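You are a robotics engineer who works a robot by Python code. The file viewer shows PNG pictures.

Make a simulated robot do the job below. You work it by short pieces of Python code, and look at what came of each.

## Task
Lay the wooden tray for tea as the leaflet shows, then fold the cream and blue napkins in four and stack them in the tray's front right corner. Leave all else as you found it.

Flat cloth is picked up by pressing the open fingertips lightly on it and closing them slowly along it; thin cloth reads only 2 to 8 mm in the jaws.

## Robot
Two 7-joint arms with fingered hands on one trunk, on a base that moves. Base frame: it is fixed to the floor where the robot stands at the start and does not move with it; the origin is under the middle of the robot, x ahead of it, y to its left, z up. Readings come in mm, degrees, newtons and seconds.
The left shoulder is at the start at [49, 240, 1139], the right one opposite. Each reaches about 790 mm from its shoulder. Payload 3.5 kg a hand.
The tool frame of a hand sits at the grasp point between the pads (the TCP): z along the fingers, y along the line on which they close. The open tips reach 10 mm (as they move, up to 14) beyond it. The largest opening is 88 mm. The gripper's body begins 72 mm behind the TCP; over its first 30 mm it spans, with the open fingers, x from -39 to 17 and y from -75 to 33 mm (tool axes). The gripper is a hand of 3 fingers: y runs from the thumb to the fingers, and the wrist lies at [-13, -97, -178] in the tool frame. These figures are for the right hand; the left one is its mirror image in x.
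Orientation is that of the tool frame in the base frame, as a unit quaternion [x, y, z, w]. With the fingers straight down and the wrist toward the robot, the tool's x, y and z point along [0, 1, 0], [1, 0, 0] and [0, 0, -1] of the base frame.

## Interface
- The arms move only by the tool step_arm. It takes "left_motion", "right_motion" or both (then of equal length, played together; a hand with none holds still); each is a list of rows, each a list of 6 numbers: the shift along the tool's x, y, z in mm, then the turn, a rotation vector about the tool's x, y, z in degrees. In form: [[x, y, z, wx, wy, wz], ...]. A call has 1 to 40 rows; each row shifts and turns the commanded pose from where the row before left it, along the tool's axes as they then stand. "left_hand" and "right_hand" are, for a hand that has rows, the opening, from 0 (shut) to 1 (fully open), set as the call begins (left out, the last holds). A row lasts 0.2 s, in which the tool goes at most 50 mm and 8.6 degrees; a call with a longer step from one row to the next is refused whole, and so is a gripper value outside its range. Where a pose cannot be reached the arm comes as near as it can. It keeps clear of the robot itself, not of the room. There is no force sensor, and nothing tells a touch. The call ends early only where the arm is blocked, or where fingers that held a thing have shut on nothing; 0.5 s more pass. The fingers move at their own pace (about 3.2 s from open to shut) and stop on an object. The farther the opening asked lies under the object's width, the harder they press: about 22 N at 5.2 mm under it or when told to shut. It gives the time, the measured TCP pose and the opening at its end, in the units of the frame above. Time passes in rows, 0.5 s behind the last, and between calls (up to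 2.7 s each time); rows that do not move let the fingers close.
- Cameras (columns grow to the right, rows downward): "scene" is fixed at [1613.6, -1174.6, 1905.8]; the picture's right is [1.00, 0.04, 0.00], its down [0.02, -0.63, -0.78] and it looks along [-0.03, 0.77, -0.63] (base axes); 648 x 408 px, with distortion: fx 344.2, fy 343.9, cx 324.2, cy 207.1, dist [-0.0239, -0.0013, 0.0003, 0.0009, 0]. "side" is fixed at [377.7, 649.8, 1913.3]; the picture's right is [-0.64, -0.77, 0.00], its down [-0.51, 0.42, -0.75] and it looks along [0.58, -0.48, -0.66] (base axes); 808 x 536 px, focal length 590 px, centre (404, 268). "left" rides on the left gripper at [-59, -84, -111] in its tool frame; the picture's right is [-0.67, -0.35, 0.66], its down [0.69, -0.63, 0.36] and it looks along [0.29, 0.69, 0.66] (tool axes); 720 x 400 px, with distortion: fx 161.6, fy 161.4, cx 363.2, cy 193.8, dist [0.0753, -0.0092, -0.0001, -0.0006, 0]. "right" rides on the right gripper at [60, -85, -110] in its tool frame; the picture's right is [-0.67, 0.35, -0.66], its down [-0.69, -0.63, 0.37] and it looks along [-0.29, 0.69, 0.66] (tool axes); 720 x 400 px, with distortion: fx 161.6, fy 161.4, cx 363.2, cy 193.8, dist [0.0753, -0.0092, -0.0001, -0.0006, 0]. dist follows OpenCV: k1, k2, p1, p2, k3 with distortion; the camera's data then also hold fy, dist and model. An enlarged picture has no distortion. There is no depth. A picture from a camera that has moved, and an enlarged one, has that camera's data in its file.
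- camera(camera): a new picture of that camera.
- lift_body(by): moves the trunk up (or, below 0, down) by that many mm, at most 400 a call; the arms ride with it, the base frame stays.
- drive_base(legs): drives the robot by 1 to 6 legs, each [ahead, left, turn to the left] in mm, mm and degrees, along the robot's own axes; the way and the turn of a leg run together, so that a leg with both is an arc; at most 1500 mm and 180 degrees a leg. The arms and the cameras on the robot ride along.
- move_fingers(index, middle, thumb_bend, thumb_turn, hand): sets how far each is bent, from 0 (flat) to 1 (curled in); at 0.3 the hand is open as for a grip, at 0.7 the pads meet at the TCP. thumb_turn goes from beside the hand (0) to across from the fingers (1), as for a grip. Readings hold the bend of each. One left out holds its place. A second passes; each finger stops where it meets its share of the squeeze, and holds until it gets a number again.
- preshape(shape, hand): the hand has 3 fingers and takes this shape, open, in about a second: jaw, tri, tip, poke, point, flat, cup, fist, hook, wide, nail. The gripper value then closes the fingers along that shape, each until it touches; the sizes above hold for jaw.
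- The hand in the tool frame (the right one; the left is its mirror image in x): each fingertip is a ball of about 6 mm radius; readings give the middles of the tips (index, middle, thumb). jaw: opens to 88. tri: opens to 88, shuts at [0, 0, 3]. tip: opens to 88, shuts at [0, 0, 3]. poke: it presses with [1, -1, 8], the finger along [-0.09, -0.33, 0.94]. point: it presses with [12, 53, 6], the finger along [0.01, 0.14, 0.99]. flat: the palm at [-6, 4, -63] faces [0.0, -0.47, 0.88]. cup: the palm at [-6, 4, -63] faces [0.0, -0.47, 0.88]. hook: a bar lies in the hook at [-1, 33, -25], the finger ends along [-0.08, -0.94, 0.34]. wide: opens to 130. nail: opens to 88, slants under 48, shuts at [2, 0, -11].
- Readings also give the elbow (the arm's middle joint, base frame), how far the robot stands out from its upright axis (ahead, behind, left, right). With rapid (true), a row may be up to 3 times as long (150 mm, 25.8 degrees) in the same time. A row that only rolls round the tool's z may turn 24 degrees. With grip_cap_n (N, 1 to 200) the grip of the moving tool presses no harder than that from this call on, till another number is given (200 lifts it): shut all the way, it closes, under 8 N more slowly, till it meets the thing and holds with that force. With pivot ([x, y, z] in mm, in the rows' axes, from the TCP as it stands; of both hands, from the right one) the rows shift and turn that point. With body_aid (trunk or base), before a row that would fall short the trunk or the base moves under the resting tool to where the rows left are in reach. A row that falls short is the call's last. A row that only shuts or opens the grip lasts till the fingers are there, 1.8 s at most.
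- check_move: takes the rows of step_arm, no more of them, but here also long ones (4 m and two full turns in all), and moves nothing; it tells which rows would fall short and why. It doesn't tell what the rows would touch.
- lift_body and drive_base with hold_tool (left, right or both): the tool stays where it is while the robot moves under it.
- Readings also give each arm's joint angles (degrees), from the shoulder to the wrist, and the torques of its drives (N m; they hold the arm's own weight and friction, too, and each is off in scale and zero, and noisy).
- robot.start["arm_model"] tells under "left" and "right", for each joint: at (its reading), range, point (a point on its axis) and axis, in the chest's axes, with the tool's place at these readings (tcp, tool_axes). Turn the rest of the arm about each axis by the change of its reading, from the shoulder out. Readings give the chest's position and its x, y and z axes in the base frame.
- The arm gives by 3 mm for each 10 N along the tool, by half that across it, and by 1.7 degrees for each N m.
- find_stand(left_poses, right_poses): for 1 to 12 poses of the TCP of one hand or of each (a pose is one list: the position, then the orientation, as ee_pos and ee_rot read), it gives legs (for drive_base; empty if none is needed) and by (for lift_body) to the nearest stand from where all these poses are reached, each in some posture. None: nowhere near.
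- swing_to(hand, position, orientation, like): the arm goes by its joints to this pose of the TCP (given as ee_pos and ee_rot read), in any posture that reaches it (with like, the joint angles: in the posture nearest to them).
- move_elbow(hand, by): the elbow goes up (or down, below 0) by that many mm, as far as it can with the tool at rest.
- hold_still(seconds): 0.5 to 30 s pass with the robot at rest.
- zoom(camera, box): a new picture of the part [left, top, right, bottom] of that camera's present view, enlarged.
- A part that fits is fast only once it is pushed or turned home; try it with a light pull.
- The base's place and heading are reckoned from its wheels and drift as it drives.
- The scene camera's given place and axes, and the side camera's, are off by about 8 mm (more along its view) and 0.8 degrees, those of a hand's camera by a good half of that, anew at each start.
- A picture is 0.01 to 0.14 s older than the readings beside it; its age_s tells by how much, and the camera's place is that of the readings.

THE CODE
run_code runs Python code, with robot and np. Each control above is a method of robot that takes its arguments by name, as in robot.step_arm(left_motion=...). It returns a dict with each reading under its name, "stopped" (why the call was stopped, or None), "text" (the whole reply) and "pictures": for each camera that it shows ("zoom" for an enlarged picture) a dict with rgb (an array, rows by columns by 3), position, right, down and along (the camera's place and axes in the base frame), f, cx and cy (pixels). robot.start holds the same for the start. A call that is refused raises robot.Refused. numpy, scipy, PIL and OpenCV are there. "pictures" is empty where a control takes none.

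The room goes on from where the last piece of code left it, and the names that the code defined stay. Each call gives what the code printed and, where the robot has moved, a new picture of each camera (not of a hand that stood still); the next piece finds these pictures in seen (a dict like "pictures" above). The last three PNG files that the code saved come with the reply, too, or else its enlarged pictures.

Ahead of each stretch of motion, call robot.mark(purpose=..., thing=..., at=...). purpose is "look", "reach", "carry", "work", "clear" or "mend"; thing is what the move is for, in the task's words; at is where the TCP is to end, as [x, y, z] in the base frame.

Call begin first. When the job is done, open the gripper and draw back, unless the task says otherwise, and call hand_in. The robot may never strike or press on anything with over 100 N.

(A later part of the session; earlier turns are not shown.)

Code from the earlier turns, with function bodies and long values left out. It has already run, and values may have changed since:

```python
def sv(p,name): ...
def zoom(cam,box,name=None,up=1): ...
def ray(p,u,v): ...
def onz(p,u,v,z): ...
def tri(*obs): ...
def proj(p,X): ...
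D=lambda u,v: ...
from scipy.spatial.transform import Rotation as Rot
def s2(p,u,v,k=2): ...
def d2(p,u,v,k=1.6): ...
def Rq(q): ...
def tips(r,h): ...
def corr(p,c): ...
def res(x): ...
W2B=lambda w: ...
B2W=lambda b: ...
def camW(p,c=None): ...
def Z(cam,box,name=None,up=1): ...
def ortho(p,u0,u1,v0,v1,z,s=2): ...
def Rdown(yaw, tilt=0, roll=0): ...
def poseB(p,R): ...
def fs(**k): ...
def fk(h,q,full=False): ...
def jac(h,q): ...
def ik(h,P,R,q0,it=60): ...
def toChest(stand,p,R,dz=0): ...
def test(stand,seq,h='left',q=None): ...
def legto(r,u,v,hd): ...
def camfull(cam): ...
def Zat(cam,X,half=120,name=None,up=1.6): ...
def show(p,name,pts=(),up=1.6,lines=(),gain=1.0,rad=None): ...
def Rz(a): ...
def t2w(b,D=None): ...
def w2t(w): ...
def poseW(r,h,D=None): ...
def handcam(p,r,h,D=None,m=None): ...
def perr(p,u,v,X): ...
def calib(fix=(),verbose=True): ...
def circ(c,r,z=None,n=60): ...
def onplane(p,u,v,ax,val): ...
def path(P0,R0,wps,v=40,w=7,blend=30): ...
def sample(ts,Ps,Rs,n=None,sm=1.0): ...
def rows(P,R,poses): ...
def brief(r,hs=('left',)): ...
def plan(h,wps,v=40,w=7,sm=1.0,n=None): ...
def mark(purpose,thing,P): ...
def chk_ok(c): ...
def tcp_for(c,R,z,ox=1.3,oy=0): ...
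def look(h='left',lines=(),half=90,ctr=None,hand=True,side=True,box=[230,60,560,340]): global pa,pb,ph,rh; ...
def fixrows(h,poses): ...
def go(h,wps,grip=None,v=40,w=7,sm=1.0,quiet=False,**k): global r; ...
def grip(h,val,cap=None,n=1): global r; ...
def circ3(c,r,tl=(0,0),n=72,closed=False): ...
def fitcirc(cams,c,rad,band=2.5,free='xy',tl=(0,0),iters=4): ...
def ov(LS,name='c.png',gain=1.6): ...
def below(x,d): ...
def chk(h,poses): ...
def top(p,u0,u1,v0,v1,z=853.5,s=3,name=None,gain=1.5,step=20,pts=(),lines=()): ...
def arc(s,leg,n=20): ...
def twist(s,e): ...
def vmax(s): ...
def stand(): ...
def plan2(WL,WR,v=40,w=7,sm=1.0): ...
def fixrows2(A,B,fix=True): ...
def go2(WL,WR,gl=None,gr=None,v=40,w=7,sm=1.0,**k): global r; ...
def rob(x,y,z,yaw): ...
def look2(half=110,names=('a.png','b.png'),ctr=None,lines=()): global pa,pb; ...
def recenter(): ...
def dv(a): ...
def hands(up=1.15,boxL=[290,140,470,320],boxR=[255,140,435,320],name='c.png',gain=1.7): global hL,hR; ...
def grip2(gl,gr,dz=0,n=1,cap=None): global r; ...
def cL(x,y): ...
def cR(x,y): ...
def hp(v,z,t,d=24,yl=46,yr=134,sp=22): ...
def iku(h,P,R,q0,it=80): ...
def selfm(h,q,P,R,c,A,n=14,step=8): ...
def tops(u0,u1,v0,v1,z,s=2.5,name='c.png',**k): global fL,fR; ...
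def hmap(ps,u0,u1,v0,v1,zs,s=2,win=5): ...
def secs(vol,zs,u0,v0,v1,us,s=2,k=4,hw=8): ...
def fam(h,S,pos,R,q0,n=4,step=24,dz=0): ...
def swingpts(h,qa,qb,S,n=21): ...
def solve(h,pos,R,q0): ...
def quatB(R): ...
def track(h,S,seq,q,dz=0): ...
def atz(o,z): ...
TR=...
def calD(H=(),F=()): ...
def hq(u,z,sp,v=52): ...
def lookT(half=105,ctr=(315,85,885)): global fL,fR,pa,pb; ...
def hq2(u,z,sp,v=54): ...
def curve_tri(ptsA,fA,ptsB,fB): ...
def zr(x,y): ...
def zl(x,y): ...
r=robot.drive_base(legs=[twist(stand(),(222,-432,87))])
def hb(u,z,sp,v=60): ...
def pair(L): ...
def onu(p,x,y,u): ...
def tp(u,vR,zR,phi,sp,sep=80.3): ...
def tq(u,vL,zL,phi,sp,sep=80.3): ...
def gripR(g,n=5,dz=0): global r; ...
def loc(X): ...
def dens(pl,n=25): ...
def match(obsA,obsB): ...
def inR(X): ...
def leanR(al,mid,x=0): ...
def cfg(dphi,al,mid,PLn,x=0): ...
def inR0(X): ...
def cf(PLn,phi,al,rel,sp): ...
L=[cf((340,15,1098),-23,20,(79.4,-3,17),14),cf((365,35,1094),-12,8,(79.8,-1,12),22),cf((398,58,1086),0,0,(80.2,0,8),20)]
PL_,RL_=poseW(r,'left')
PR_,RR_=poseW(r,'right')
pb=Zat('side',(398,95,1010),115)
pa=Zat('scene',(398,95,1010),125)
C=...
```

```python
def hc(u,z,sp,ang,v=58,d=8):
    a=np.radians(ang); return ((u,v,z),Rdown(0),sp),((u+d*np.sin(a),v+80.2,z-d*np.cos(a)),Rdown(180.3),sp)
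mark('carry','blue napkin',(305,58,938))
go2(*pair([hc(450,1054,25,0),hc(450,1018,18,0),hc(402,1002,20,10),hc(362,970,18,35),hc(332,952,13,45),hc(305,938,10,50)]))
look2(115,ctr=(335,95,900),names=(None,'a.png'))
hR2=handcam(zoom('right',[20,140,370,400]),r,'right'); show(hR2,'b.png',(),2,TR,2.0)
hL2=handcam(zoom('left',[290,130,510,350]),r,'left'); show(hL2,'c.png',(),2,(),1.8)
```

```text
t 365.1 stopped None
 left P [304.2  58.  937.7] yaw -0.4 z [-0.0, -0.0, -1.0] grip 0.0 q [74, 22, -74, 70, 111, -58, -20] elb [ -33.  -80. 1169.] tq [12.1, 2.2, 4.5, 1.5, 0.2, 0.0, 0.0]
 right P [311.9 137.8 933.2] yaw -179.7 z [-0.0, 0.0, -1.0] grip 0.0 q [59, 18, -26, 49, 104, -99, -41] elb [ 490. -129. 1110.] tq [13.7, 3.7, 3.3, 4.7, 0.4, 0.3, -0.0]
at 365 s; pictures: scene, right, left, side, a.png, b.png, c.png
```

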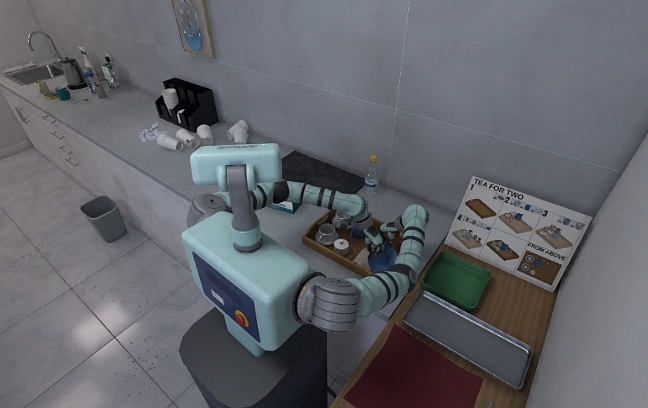

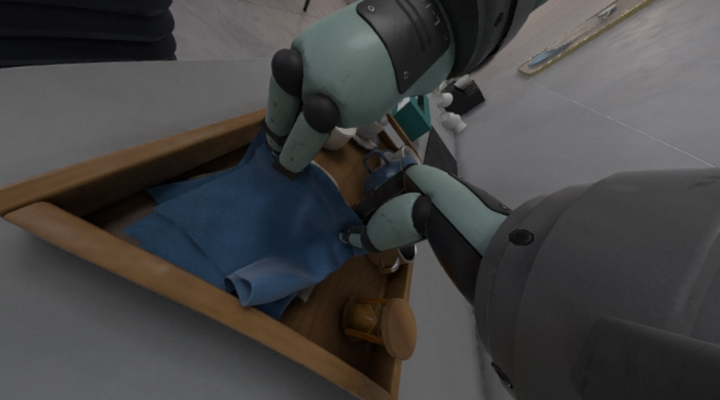

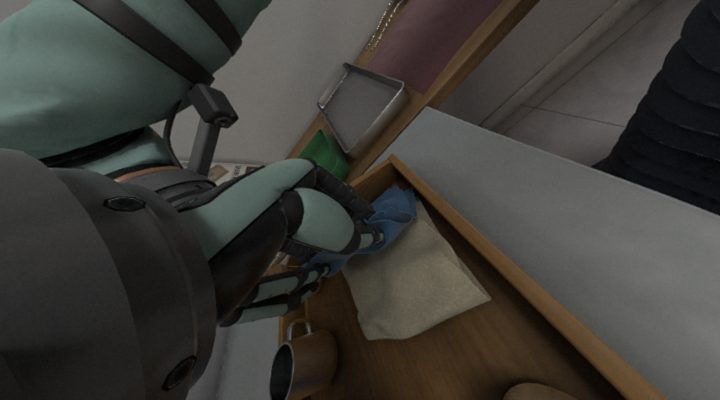

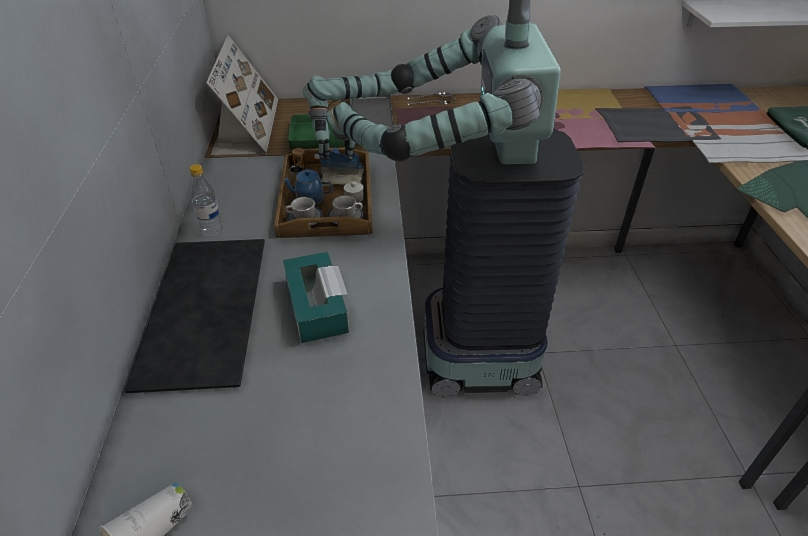

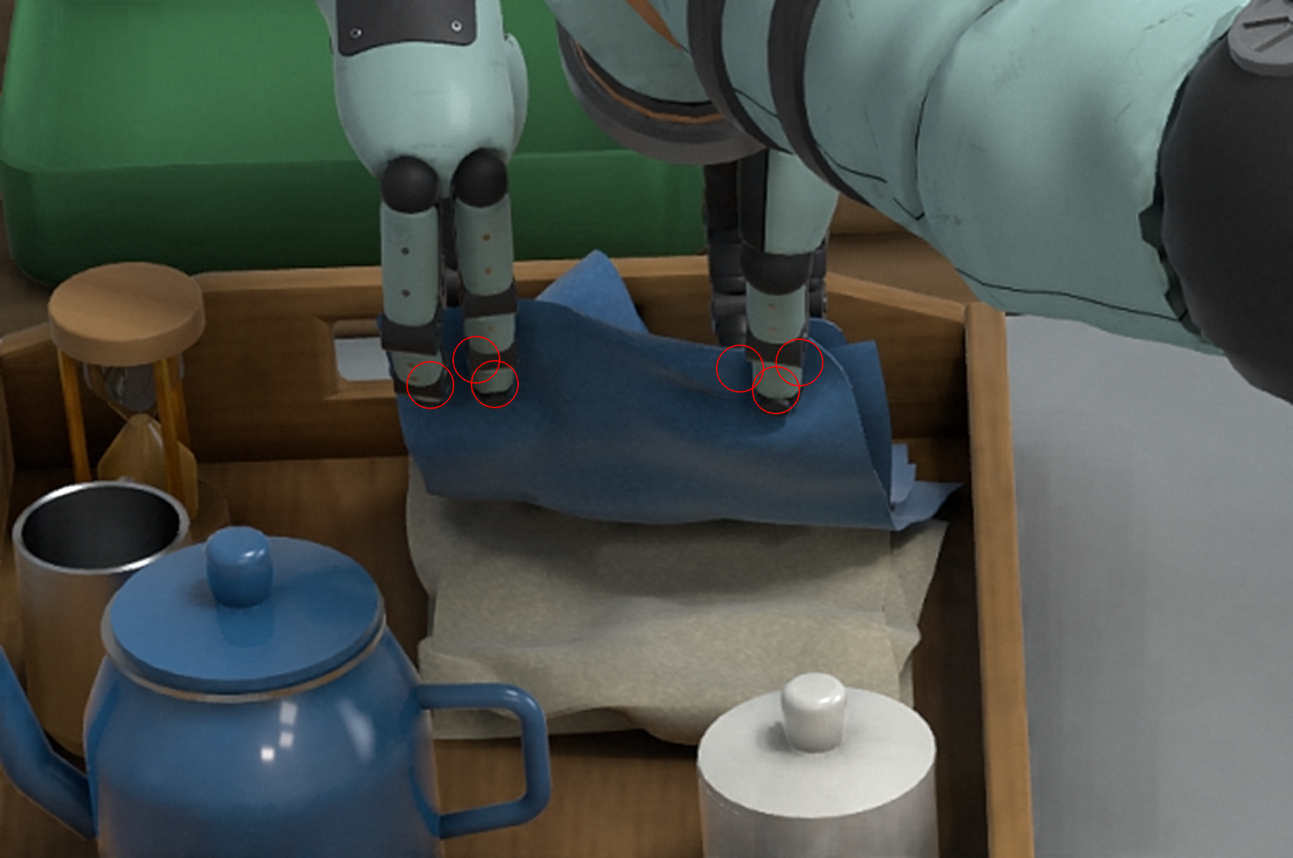

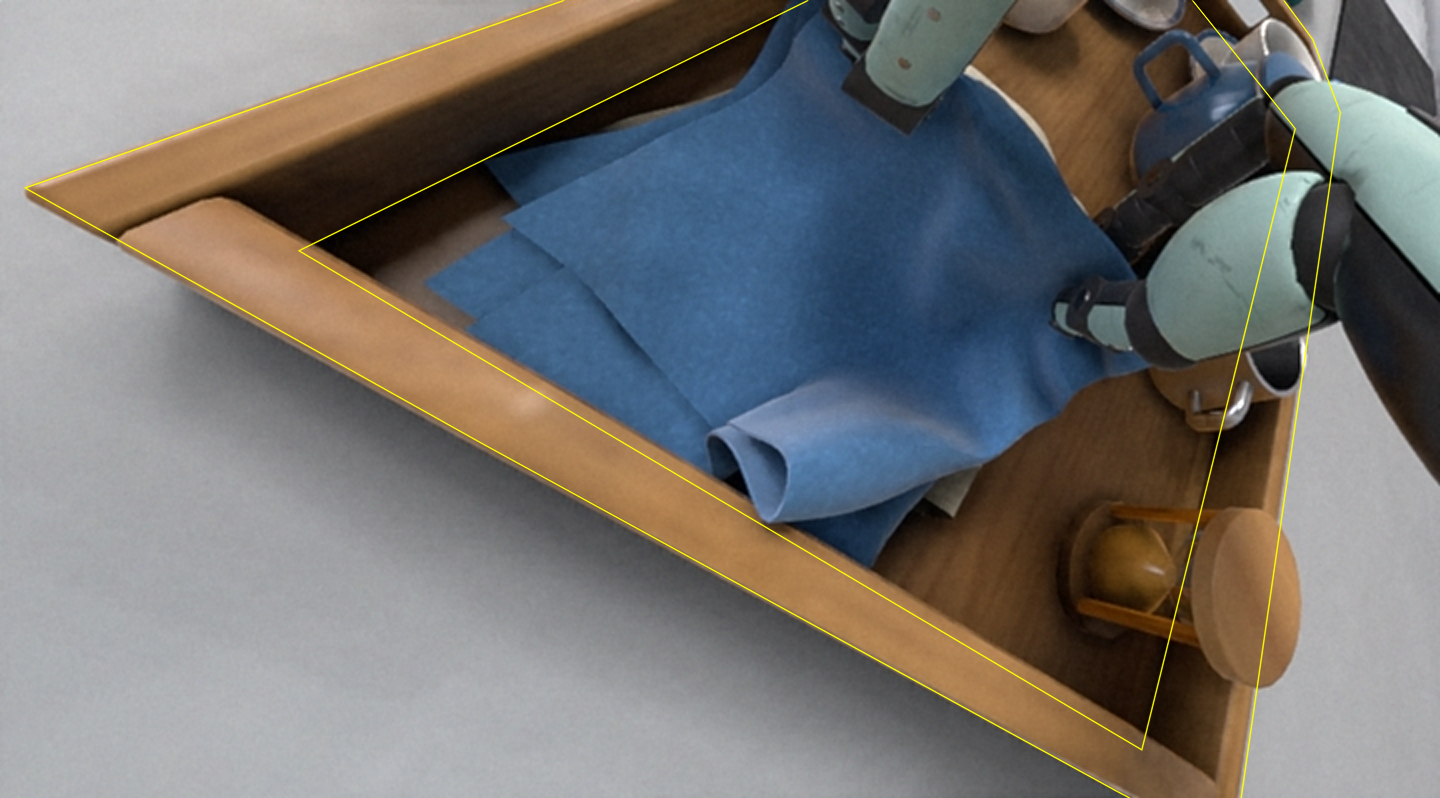

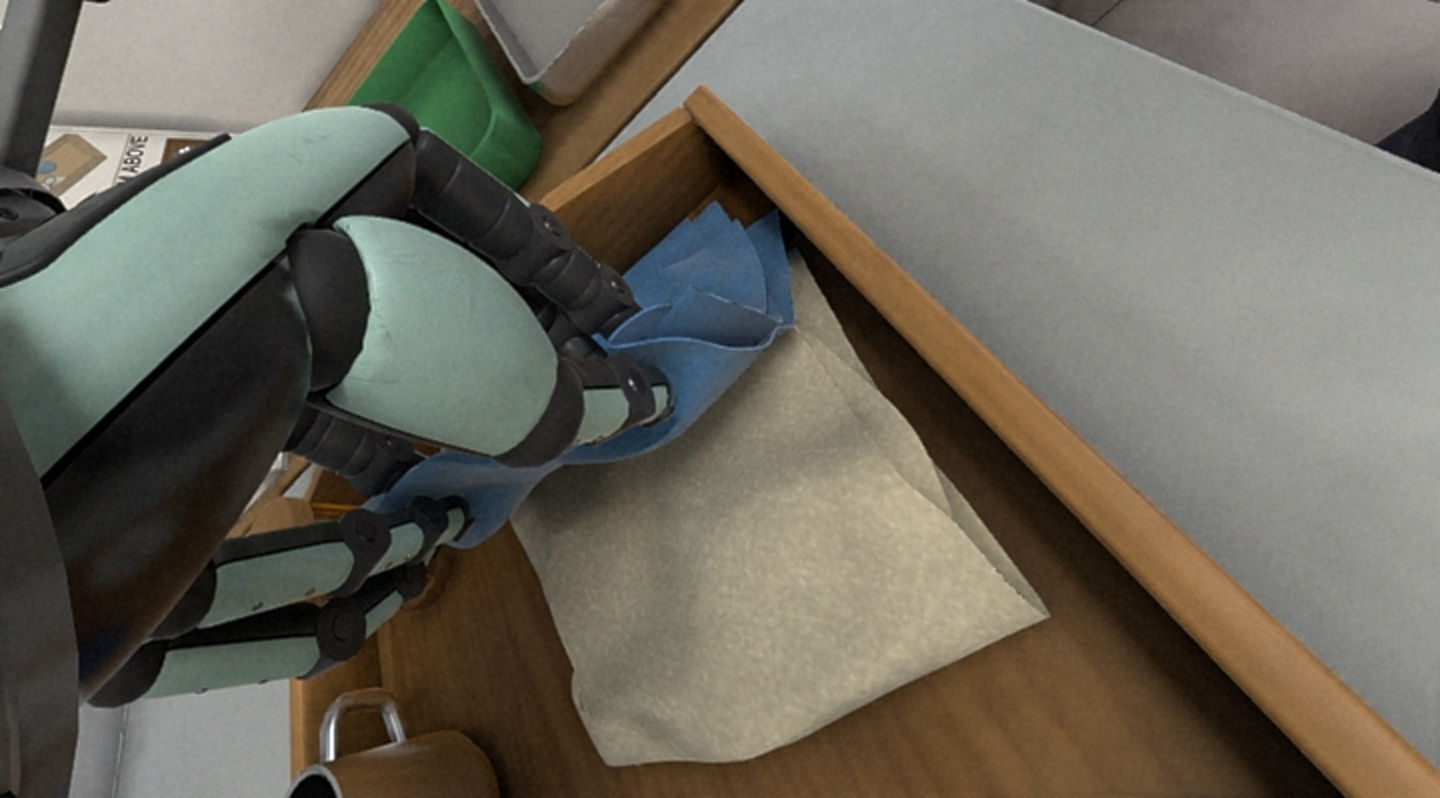

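```python
print('cream fl',onz(*s2(hL2,1050,616),869).round(),'bl',onz(*s2(hL2,607,765),870).round())
for n,o in dict(L1=(s2(hL2,779,210),s2(hR2,485,160)),L2=(s2(hL2,715,201),s2(hR2,424,283)),L4=(s2(hL2,738,219),s2(hR2,503,217)),tb=(d2(pb,597,250),s2(hR2,712,432))).items(): print(n,tri(*o))
mark('carry','blue napkin',(260,58,897))
go2(*pair([hc(282,918,10,55,d=5),hc(260,897,8,70,d=2)]))
look2(115,ctr=(315,95,895),names=(None,'a.png'))
hR2=handcam(zoom('right',[0,130,370,400]),r,'right'); show(hR2,'b.png',(),2,TR,2.0)
hL2=handcam(zoom('left',[290,120,510,340]),r,'left'); show(hL2,'c.png',(),2,(),1.8)
```

```text
cream fl [230.  30. 869.] bl [250. 156. 870.]
L1 (array([357.5,  12. , 864.9]), [0.8, 0.8])
L2 (array([382.2,  27.7, 863.2]), [0.3, 0.3])
L4 (array([365.2,  25.1, 866.8]), [0.3, 0.3])
tb (array([383.1,  97.9, 925.7]), [8.8, 8.8])
t 367.4 stopped None
 left P [259.6  58.3 897.5] yaw 0.0 z [0.0, -0.0, -1.0] grip 0.0 q [67, 27, -73, 72, 109, -55, -26] elb [ -68.  -93. 1144.] tq [11.7, 2.3, 4.5, 1.3, 0.2, 0.0, 0.0]
 right P [261.2 138.8 896.5] yaw -179.7 z [0.0, 0.0, -1.0] grip 0.0 q [62, 10, -27, 38, 97, -90, -48] elb [ 444. -124. 1112.] tq [13.9, 2.4, 2.6, 4.7, 0.4, 0.3, -0.0]
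at 367 s; pictures: scene, right, left, side, a.png, b.png, c.png
```

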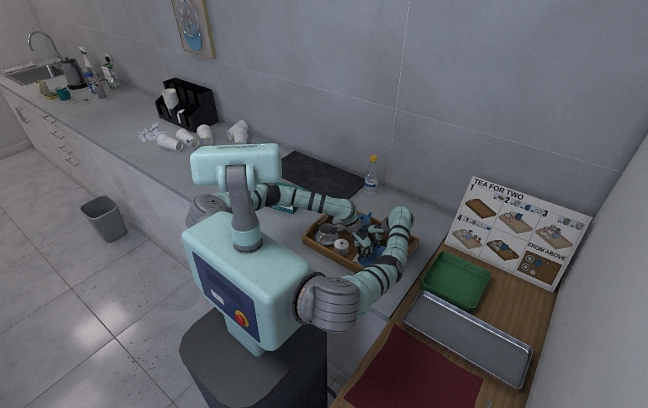

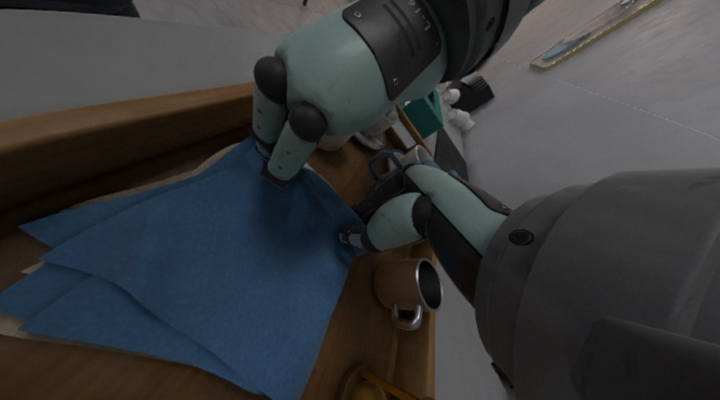

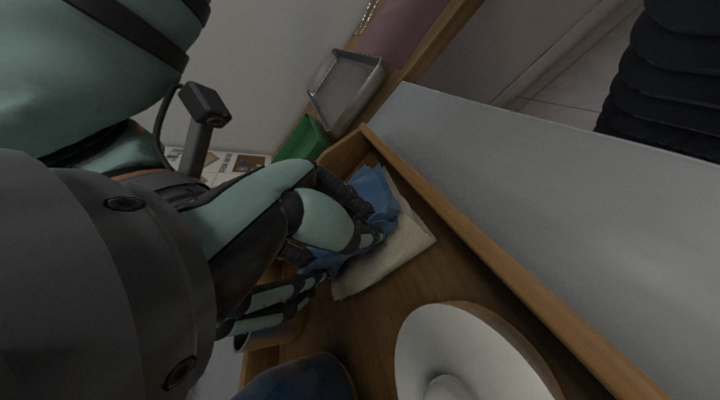

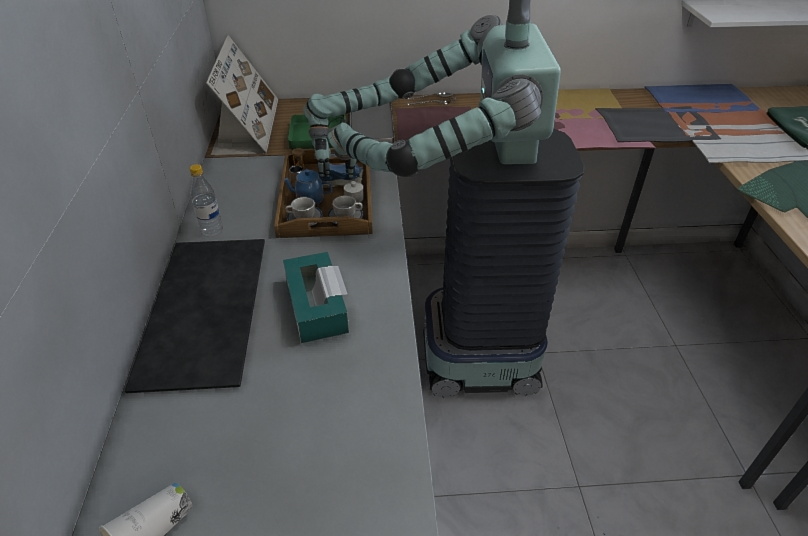

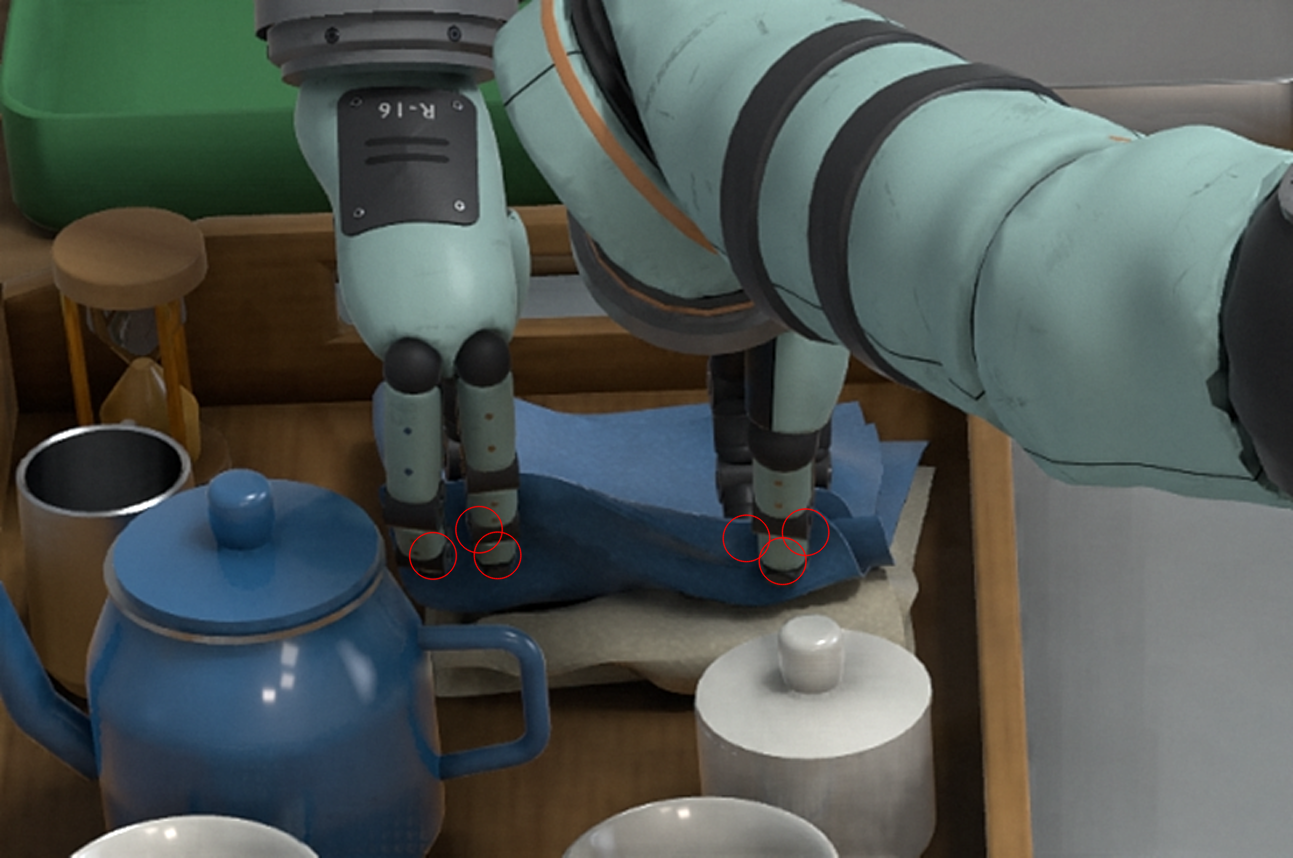

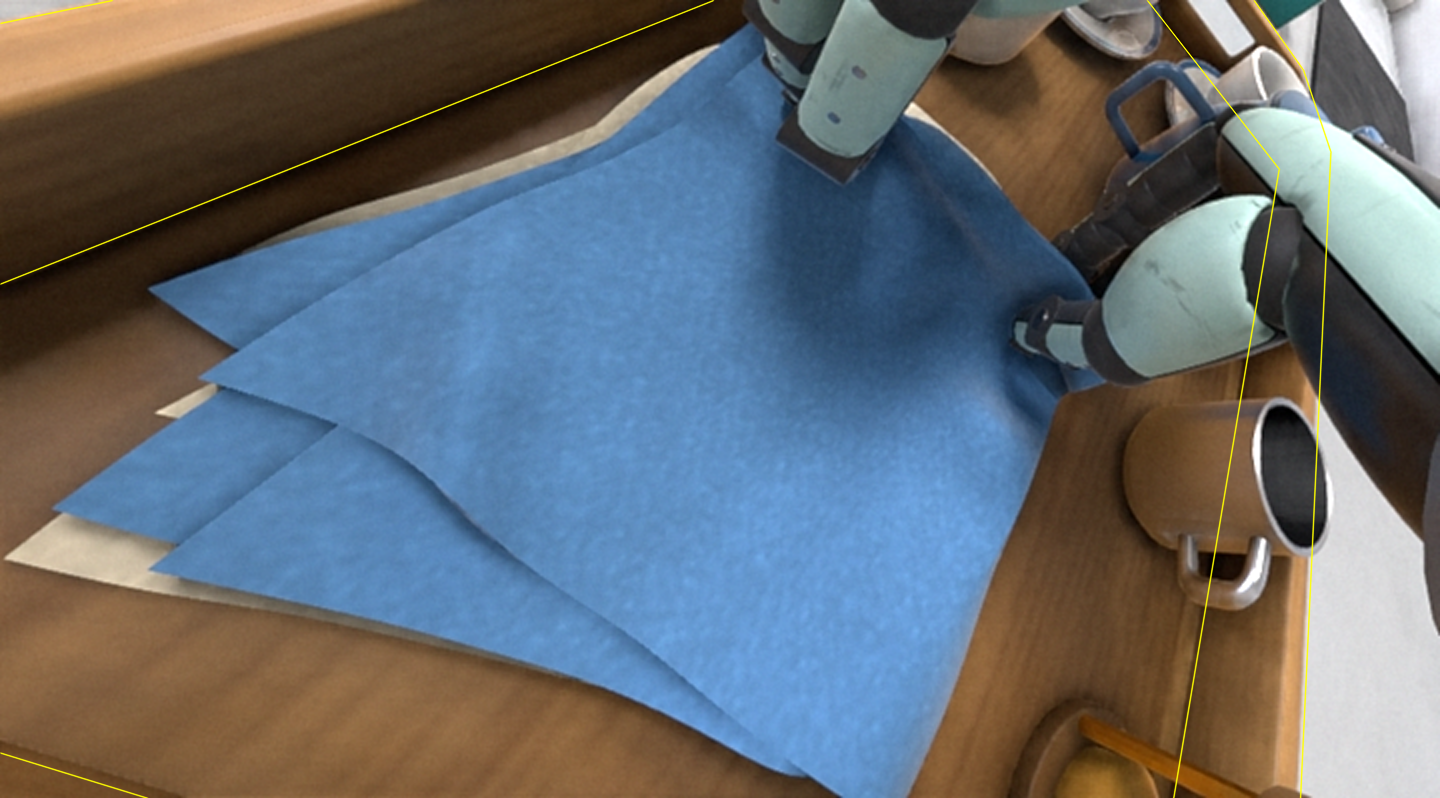

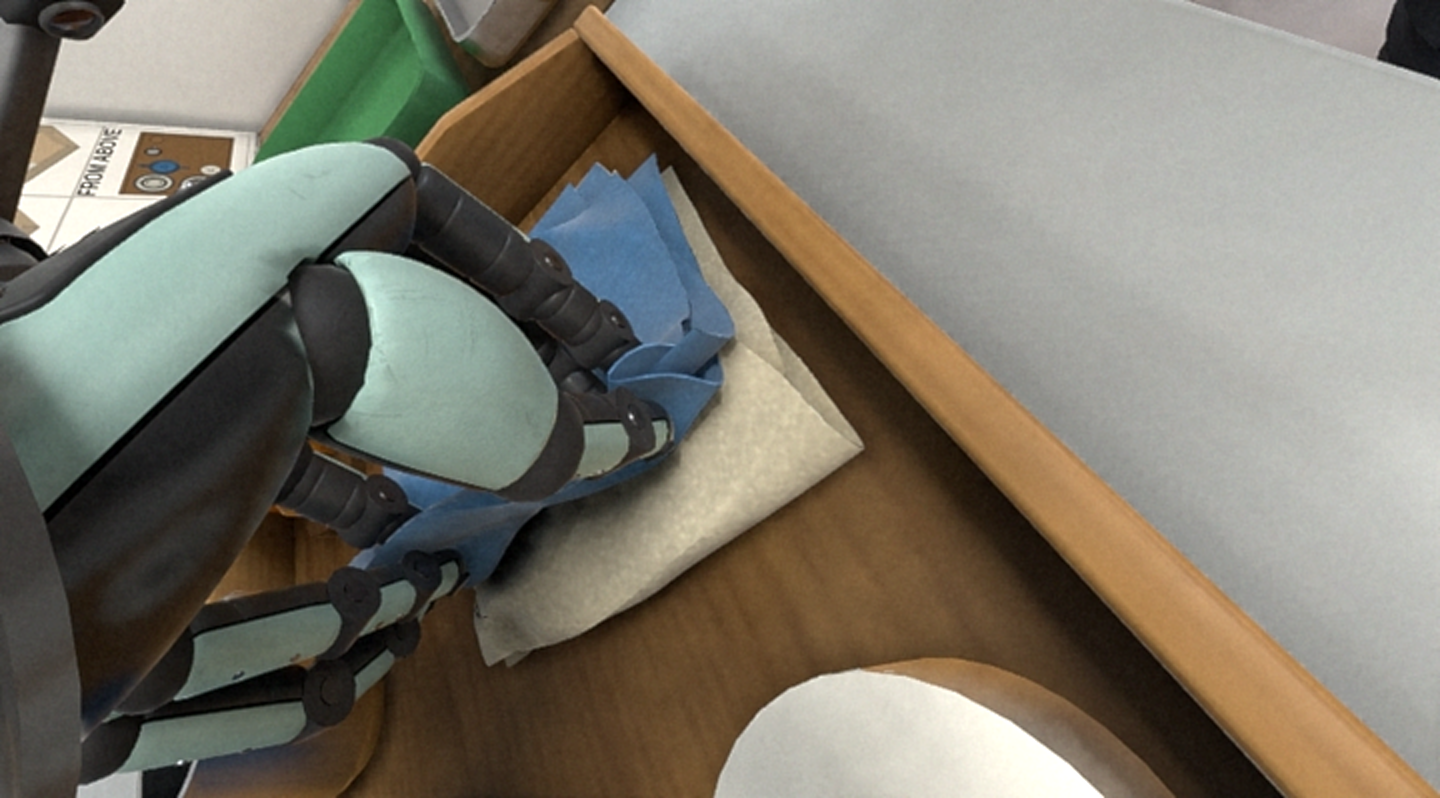

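```python
print('cream fl',onz(*s2(hL2,864,448),869).round(),'bl',onz(*s2(hL2,487,665),870).round(),'C1',onz(*s2(hL2,668,167),864).round(),'C3',onz(*s2(hR2,5,558),864).round(),'C4',onz(*s2(hR2,155,412),866).round())
Cs={}
for n,o in dict(L1=(s2(hL2,655,153),s2(hR2,149,289)),L2=(s2(hL2,597,162),s2(hR2,53,510)),L3=(s2(hL2,568,184),s2(hR2,150,570)),L4=(s2(hL2,617,170),s2(hR2,200,378))).items(): Cs[n]=tri(*o)[0]; print(n,tri(*o))
print(max(np.linalg.norm(a-b) for a in Cs.values() for b in Cs.values()))
```

```text
cream fl [227.  27. 869.] bl [241. 151. 870.] C1 [341.  21. 864.] C3 [375.  41. 864.] C4 [359.  35. 866.]
L1 (array([348. ,  20.6, 866.7]), [0.3, 0.3])
L2 (array([369.6,  39.9, 866.6]), [0.2, 0.2])
L3 (array([370.2,  53.4, 869.5]), [0.6, 0.6])
L4 (array([353.6,  35. , 869.3]), [0.2, 0.2])
39.638726326606694
at 367 s; pictures: none, as the robot has not moved
```

```python
mark('carry','blue napkin',(254,58,888))
go2(*pair([hc(254,888,6,90,d=3)]))
mark('clear','blue napkin',(258,58,925))
go2(*pair([hc(254,890,1,90,d=3),hc(254,900,5,90,d=3),hc(258,925,10,90,d=3)]),gl=22/130,gr=22/88)
look2(115,ctr=(315,95,895),names=(None,'a.png'))
hR2=handcam(zoom('right',[30,130,400,400]),r,'right'); show(hR2,'b.png',(),2,TR,2.0)
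hL2=handcam(zoom('left',[290,140,510,360]),r,'left'); show(hL2,'c.png',(),2,(),1.8)
```

```text
t 368.5 stopped None
 left P [253.8  58.3 888.2] yaw 0.0 z [0.0, -0.0, -1.0] grip 0.0 q [66, 27, -73, 72, 109, -55, -27] elb [ -70.  -95. 1138.] tq [11.3, 2.2, 3.9, 1.8, 0.2, 0.0, 0.1]
 right P [256.6 139.1 888.6] yaw -179.7 z [-0.0, -0.0, -1.0] grip 0.0 q [63, 8, -27, 34, 97, -89, -51] elb [ 436. -123. 1116.] tq [14.2, 2.3, 2.2, 5.2, 0.3, 0.4, 0.0]
t 371.4 stopped None
 left P [257.6  58.1 924.5] yaw 0.1 z [-0.0, 0.01, -1.0] grip 21.4 q [70, 29, -72, 76, 109, -57, -21] elb [ -76.  -88. 1159.] tq [12.6, 2.7, 5.1, 1.2, 0.2, 0.1, -0.0]
 right P [260.6 138.2 924.6] yaw -179.7 z [-0.0, -0.0, -1.0] grip 23.2 q [62, 12, -27, 44, 99, -94, -42] elb [ 454. -122. 1115.] tq [13.6, 2.6, 2.8, 4.6, 0.5, 0.3, -0.0]
at 371 s; pictures: scene, right, left, side, a.png, b.png, c.png
```

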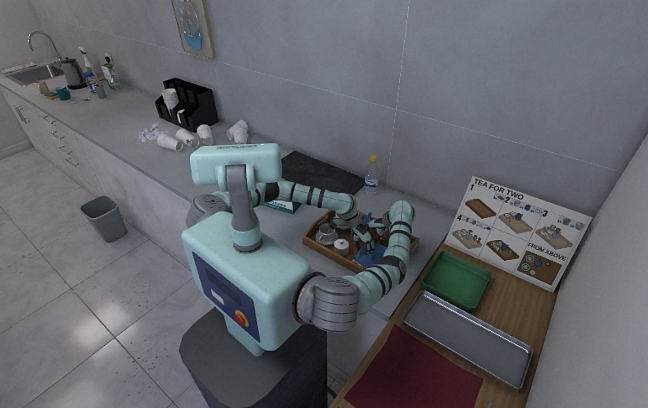

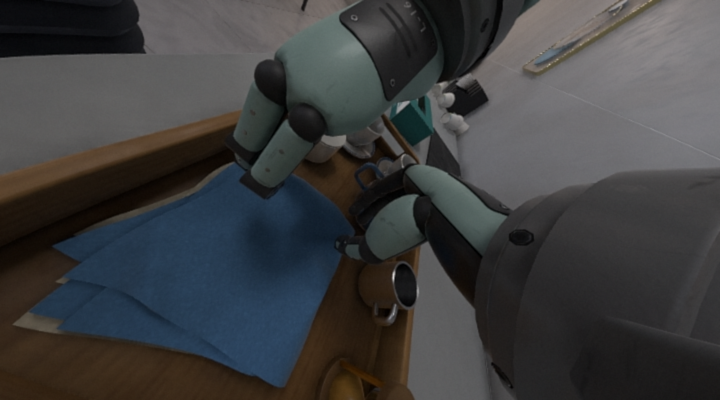

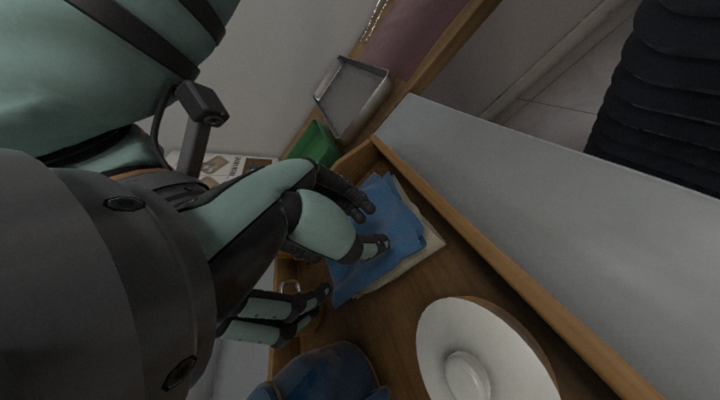

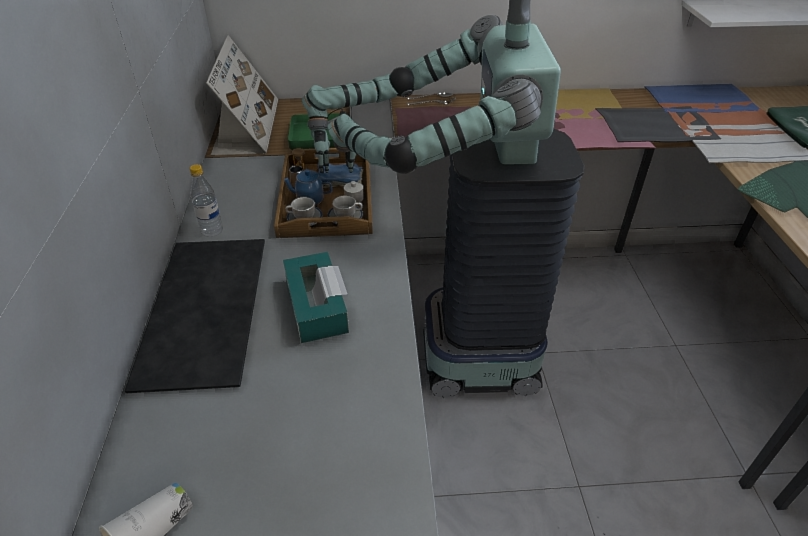

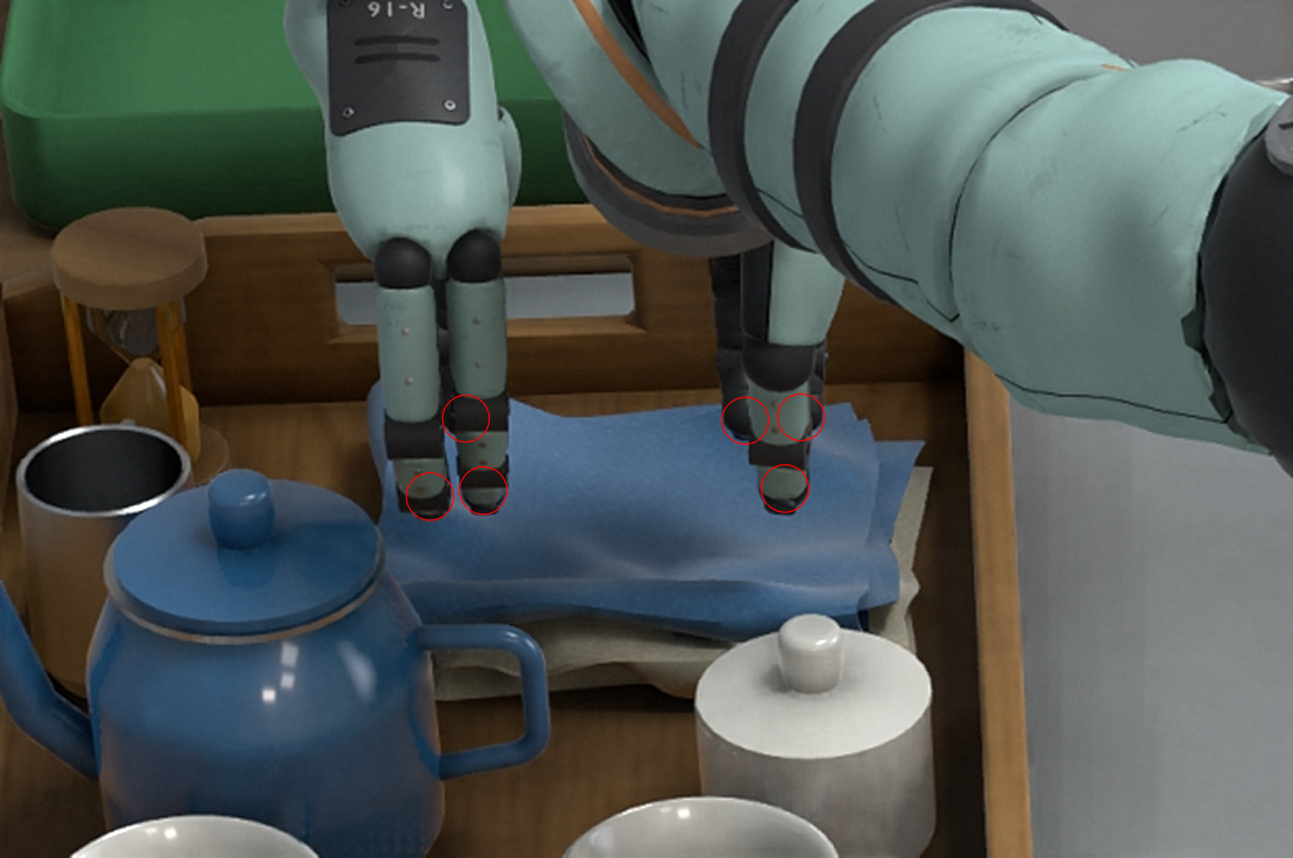

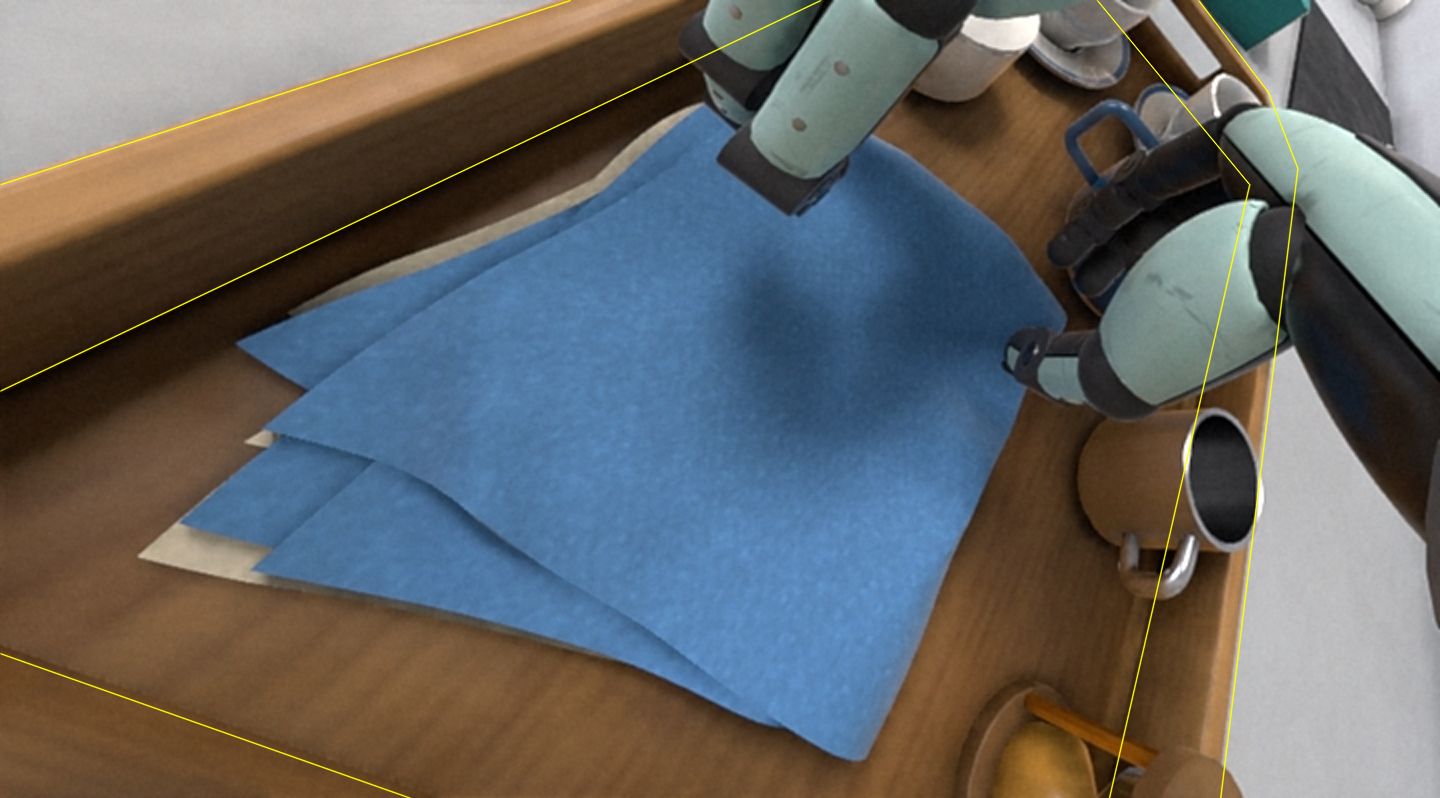

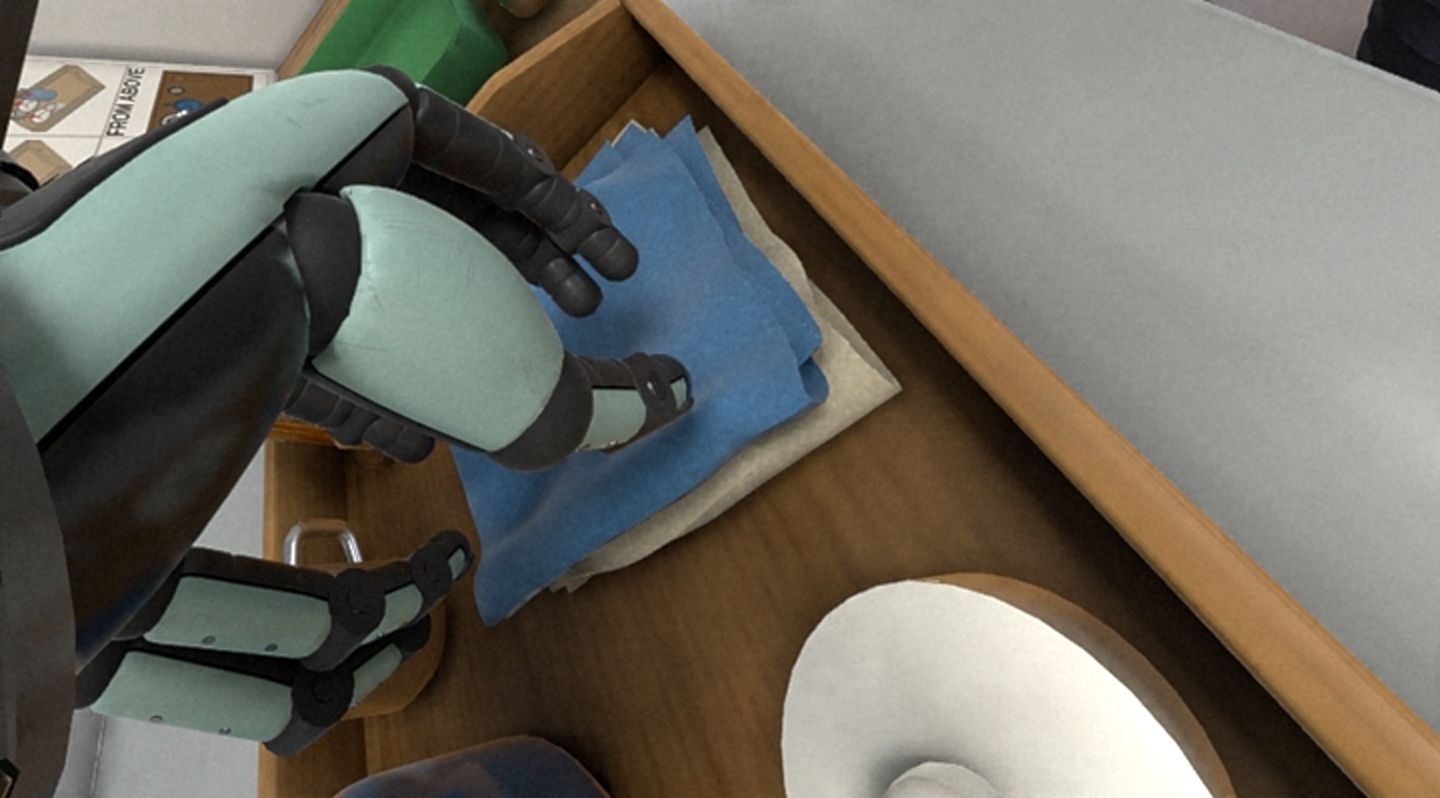

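```python
print('cream fl',onz(*s2(hL2,901,388),869).round(),'bl',onz(*s2(hL2,553,590),870).round(),'C1',onz(*s2(hL2,708,127),864).round(),'C3',onz(*s2(hR2,138,557),864).round())
Cs={}
for n,o in dict(L1=(s2(hL2,690,114),s2(hR2,236,343)),L2=(s2(hL2,632,122),s2(hR2,181,524)),L3=(s2(hL2,608,143),s2(hR2,254,570)),L4=(s2(hL2,655,130),s2(hR2,264,428))).items(): Cs[n]=tri(*o)[0]; print(n,tri(*o))
print(max(np.linalg.norm(a-b) for a in Cs.values() for b in Cs.values()))
print('blue bl',tri(s2(hL2,488,625),s2(hR2,1066,318)))
print('blue br',tri(s2(hR2,862,760),d2(pb,372,385)), onz(*s2(hR2,862,760),875).round(), onz(*s2(hR2,780,727),868).round())
print('blue fl',tri(s2(hL2,822,340),d2(pb,898,595)), tri(s2(hL2,812,402),d2(pb,858,608)))
```

```text
cream fl [227.  26. 869.] bl [239. 150. 870.] C1 [340.  20. 864.] C3 [375.  42. 864.]
L1 (array([348.9,  21.8, 866.4]), [0.3, 0.3])
L2 (array([370.2,  42.1, 866.1]), [0.1, 0.1])
L3 (array([371.2,  55.2, 867.1]), [0.5, 0.5])
L4 (array([356.7,  36.5, 866.3]), [0.1, 0.1])
40.13911329978126
blue bl (array([236.1, 162.3, 887.2]), [0.3, 0.3])
blue br (array([359.3, 168.4, 884.1]), [1.1, 1.1]) [360. 172. 875.] [362. 152. 868.]
blue fl (array([239.7,  30.4, 889.2]), [0.1, 0.1]) (array([228.6,  40.3, 892.8]), [0.1, 0.1])
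at 371 s; pictures: none, as the robot has not moved
```

```python
mark('work','napkins',(270,46,876.5))
go2([((259,58,895),Rdown(0),12),((259,58,876.5),Rdown(0),5)],[((261,138,895),Rdown(180.3),12),((261,138,876.5),Rdown(180.3),5)])
print(t2w(tips(r,'left')).round(1),t2w(tips(r,'right')).round(1))
go2([((270,46,876.5),Rdown(-3.5),4)],[((277,125.9,876.5),Rdown(176.8),4)])
look2(115,ctr=(315,95,895),names=(None,'a.png'))
hR2=handcam(zoom('right',[0,130,370,400]),r,'right'); show(hR2,'b.png',(),2,TR,2.0)
hL2=handcam(zoom('left',[290,100,510,320]),r,'left'); show(hL2,'c.png',(),2,(),1.8)
```

```text
t 373.6 stopped None
 left P [258.4  57.5 877.3] yaw 0.0 z [0.0, -0.0, -1.0] grip 21.4 q [66, 25, -74, 69, 109, -54, -29] elb [ -62.  -97. 1134.] tq [11.8, 2.2, 4.2, 1.5, 0.1, 0.0, 0.0]
 right P [260.2 139.1 878.2] yaw -179.7 z [0.0, 0.0, -1.0] grip 21.4 q [63, 8, -26, 30, 96, -87, -54] elb [ 431. -122. 1118.] tq [12.6, 2.4, 1.2, 3.8, -0.1, 0.1, -0.0]
[[275.4  52.8 874.4]
 [275.2  66.8 873.9]
 [240.9  57.8 874.2]] [[242.7 133.6 874.6]
 [243.7 147.9 874.4]
 [278.8 139.8 875.5]]
t 375.9 stopped None
 left P [269.1  46.  877.2] yaw -3.3 z [0.0, -0.0, -1.0] grip 21.7 q [66, 24, -74, 69, 110, -55, -30] elb [ -56.  -96. 1132.] tq [12.0, 2.3, 4.5, 1.4, 0.2, 0.0, 0.0]
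 right P [276.5 125.6 877.1] yaw 176.5 z [-0.0, 0.0, -1.0] grip 20.5 q [55, 13, -28, 46, 95, -88, -44] elb [ 467. -141. 1086.] tq [11.7, 3.0, 2.2, 4.5, -0.0, 0.1, 0.0]
at 376 s; pictures: scene, right, left, side, a.png, b.png, c.png
```

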